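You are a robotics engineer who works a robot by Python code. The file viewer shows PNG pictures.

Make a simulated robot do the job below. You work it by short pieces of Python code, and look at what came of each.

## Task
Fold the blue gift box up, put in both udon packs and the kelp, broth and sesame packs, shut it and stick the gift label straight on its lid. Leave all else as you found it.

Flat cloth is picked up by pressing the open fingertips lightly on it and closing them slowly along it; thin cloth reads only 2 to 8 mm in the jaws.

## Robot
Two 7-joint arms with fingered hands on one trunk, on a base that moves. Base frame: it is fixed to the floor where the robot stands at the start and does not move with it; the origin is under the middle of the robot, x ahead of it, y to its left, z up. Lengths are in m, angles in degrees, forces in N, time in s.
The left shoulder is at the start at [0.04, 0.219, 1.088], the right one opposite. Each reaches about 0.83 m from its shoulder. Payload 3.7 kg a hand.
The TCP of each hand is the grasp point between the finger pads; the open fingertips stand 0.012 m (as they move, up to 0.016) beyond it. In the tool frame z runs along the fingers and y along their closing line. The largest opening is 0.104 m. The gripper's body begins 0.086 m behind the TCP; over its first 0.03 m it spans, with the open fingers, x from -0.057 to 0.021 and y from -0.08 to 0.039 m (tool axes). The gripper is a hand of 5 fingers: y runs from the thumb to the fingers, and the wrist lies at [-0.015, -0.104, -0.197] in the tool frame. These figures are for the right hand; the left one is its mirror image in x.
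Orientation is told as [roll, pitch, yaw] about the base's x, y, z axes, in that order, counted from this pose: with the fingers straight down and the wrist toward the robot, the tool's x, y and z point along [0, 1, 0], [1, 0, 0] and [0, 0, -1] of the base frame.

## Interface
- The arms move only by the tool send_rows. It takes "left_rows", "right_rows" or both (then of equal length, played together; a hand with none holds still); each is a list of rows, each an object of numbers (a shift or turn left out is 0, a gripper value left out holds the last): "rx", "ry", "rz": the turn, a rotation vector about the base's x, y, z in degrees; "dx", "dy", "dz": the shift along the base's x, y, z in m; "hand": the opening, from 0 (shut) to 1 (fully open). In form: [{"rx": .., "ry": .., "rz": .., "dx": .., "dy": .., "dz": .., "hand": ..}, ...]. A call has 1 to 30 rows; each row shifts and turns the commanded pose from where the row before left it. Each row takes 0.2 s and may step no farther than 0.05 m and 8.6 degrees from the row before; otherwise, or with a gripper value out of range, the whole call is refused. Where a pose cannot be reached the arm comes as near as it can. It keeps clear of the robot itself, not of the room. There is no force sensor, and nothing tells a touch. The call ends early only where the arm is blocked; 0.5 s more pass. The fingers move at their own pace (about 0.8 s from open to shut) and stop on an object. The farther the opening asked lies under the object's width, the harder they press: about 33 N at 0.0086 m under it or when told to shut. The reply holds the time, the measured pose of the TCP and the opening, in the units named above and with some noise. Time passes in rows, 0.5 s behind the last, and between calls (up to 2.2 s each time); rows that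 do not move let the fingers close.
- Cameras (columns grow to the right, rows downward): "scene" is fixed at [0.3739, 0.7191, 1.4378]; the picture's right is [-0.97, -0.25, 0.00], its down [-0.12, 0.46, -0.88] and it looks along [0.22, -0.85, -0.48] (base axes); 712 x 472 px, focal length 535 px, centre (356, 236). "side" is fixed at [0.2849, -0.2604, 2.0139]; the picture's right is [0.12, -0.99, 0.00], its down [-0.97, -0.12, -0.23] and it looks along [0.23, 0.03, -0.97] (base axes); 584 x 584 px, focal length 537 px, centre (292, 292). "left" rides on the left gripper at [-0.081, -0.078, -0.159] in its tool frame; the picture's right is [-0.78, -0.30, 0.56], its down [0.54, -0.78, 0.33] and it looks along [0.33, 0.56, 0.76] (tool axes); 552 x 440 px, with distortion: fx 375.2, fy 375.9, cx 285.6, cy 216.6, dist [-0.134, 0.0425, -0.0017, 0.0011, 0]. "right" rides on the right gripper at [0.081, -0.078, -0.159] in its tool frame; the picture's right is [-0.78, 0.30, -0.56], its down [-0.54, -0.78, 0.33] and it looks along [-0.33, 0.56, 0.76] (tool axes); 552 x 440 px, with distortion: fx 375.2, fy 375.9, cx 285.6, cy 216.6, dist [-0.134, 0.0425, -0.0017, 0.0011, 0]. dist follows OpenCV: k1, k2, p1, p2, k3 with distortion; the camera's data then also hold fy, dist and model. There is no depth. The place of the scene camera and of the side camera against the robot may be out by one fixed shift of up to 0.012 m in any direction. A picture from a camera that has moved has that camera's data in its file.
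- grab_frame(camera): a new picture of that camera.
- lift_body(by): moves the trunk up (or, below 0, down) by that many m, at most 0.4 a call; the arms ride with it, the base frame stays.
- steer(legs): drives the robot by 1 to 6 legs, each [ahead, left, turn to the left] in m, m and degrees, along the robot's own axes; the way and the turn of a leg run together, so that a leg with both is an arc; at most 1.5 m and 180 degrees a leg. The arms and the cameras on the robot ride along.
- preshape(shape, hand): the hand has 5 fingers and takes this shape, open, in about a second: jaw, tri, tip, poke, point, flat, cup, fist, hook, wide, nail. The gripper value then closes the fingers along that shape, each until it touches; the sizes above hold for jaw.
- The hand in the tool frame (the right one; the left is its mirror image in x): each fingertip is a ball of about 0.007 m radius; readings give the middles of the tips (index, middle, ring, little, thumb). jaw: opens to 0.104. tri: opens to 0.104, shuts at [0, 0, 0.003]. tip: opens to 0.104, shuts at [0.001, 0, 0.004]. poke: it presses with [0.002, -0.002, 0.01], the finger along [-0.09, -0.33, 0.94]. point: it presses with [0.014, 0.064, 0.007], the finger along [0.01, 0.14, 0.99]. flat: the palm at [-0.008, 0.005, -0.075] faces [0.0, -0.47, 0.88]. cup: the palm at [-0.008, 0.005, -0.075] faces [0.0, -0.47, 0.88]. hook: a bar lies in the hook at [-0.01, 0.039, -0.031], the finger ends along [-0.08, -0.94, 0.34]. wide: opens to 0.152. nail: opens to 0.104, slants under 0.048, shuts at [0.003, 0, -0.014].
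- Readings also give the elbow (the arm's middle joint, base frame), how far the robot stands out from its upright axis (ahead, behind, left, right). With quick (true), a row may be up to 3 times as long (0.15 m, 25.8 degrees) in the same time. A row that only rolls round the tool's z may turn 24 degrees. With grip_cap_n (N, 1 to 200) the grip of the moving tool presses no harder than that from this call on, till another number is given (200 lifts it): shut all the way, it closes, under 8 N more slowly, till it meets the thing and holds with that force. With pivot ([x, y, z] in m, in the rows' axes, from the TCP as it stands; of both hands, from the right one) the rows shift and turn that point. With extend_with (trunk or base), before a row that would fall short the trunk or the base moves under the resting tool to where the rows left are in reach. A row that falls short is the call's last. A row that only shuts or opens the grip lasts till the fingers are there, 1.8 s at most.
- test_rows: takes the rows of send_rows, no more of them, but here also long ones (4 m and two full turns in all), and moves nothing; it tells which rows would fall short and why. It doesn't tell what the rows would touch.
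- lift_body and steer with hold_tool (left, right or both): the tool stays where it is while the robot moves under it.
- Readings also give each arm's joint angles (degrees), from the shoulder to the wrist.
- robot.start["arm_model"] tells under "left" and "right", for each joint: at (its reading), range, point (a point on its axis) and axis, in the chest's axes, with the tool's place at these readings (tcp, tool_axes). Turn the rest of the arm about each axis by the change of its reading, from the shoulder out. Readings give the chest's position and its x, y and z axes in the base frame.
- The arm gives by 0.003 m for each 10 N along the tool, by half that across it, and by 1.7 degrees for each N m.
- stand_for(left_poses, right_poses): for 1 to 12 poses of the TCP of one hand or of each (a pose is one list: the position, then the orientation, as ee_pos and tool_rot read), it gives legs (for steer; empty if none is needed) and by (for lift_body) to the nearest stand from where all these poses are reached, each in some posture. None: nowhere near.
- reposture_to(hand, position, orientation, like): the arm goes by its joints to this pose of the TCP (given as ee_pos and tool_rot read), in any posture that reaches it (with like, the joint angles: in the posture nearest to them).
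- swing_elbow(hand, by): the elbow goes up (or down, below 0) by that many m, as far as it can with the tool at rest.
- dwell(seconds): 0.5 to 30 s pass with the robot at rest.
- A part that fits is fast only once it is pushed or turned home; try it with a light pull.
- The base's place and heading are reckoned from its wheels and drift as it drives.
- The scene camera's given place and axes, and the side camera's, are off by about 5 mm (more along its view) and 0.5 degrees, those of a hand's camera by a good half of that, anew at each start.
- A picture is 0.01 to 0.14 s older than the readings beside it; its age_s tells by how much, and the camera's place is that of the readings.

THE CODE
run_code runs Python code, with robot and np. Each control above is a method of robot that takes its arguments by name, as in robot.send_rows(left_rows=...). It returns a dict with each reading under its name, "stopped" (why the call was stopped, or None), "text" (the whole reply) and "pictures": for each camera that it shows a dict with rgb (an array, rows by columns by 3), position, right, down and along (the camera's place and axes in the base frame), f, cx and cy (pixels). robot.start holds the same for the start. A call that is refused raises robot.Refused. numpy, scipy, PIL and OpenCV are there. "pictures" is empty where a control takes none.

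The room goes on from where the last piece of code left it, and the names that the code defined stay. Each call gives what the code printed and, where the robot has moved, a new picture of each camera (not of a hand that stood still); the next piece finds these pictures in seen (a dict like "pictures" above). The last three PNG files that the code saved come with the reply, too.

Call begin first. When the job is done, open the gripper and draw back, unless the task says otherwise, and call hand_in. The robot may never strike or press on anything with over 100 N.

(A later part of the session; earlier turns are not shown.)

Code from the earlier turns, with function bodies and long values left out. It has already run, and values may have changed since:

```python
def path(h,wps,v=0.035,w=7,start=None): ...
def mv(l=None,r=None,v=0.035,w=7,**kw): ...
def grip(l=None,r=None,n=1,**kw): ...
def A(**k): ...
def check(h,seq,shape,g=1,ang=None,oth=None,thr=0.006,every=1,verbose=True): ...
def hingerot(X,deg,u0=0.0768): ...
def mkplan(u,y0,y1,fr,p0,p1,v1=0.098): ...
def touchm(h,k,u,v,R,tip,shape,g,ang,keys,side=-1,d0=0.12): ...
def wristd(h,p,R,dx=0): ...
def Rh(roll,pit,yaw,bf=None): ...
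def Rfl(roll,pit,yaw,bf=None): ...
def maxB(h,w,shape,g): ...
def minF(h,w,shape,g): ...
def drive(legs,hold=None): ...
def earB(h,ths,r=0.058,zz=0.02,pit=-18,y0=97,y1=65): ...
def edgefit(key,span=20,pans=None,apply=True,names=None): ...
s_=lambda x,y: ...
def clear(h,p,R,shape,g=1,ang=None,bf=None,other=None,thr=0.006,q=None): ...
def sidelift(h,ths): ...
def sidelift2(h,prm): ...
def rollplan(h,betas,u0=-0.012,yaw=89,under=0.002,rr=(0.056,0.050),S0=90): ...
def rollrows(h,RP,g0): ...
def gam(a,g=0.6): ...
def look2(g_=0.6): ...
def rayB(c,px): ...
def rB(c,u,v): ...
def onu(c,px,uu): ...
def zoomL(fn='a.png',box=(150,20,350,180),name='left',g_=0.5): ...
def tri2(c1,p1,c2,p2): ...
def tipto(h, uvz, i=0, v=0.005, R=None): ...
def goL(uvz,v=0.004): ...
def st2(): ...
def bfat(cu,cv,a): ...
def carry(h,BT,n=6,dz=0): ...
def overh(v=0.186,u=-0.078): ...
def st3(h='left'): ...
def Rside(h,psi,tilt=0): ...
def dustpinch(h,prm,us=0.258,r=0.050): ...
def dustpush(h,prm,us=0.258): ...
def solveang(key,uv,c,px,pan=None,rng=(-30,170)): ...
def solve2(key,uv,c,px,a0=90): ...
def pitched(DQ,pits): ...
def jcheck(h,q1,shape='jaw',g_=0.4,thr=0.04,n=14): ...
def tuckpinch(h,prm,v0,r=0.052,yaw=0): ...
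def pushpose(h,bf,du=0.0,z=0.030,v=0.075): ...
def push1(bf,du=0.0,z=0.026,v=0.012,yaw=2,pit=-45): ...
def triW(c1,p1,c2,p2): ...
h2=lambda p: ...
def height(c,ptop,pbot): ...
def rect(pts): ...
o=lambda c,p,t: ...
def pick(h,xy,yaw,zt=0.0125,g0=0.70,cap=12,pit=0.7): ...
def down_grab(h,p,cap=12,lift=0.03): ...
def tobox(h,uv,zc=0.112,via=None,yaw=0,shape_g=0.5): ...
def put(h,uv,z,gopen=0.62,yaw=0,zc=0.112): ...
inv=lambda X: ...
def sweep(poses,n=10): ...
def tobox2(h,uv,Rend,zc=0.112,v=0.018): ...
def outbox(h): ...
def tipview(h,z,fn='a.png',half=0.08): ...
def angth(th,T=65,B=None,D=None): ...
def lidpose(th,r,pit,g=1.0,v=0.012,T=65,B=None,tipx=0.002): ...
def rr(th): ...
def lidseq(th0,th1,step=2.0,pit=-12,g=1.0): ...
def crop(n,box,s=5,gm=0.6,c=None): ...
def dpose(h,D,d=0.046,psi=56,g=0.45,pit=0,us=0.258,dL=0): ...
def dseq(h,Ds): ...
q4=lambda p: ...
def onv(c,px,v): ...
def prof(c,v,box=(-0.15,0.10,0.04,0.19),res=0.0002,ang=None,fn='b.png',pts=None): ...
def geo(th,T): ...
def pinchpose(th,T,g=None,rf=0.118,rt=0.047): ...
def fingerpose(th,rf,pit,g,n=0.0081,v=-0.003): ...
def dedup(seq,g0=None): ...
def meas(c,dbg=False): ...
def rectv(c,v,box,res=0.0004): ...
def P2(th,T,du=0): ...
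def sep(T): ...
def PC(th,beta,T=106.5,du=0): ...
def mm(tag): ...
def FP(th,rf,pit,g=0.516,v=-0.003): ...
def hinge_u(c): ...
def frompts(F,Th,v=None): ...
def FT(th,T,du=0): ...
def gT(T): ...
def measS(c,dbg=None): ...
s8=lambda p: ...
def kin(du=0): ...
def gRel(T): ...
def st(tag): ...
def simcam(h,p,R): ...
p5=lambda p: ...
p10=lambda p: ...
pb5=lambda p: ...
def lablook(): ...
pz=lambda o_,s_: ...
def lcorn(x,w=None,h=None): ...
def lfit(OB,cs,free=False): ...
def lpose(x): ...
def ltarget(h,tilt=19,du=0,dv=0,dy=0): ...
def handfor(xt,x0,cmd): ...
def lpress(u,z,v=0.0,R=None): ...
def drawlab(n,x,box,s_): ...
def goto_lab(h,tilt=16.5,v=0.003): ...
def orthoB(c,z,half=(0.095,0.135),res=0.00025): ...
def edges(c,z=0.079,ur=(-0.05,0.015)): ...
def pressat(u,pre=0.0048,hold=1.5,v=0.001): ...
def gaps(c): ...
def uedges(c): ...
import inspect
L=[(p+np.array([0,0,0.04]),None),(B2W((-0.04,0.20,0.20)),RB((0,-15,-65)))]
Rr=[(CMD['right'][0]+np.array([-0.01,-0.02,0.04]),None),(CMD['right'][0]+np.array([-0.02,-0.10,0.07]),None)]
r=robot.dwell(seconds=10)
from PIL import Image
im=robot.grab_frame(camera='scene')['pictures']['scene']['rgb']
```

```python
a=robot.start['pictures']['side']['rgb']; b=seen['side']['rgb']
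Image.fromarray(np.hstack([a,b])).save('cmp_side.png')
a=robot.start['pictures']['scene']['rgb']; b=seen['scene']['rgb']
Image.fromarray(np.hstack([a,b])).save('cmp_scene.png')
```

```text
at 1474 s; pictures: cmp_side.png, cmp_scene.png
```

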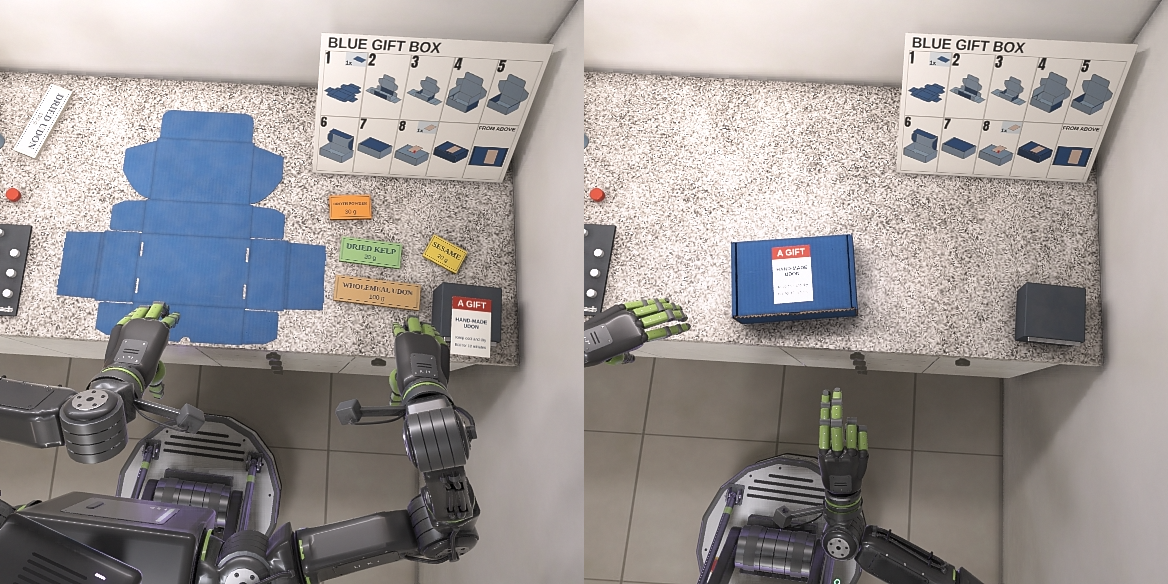

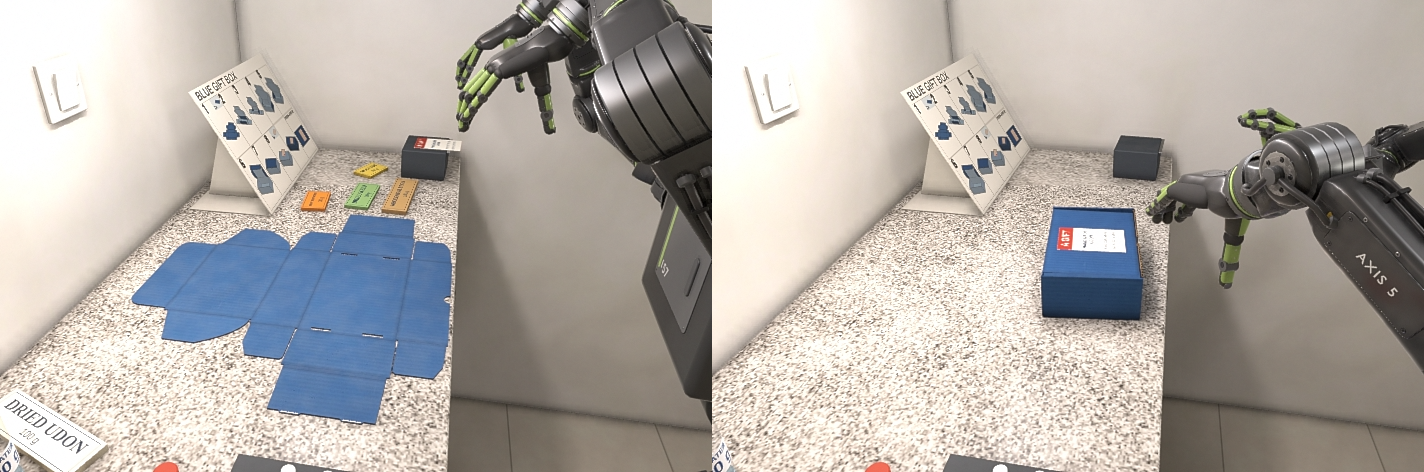

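Request:
hand_in()

```text
Handed in.
```

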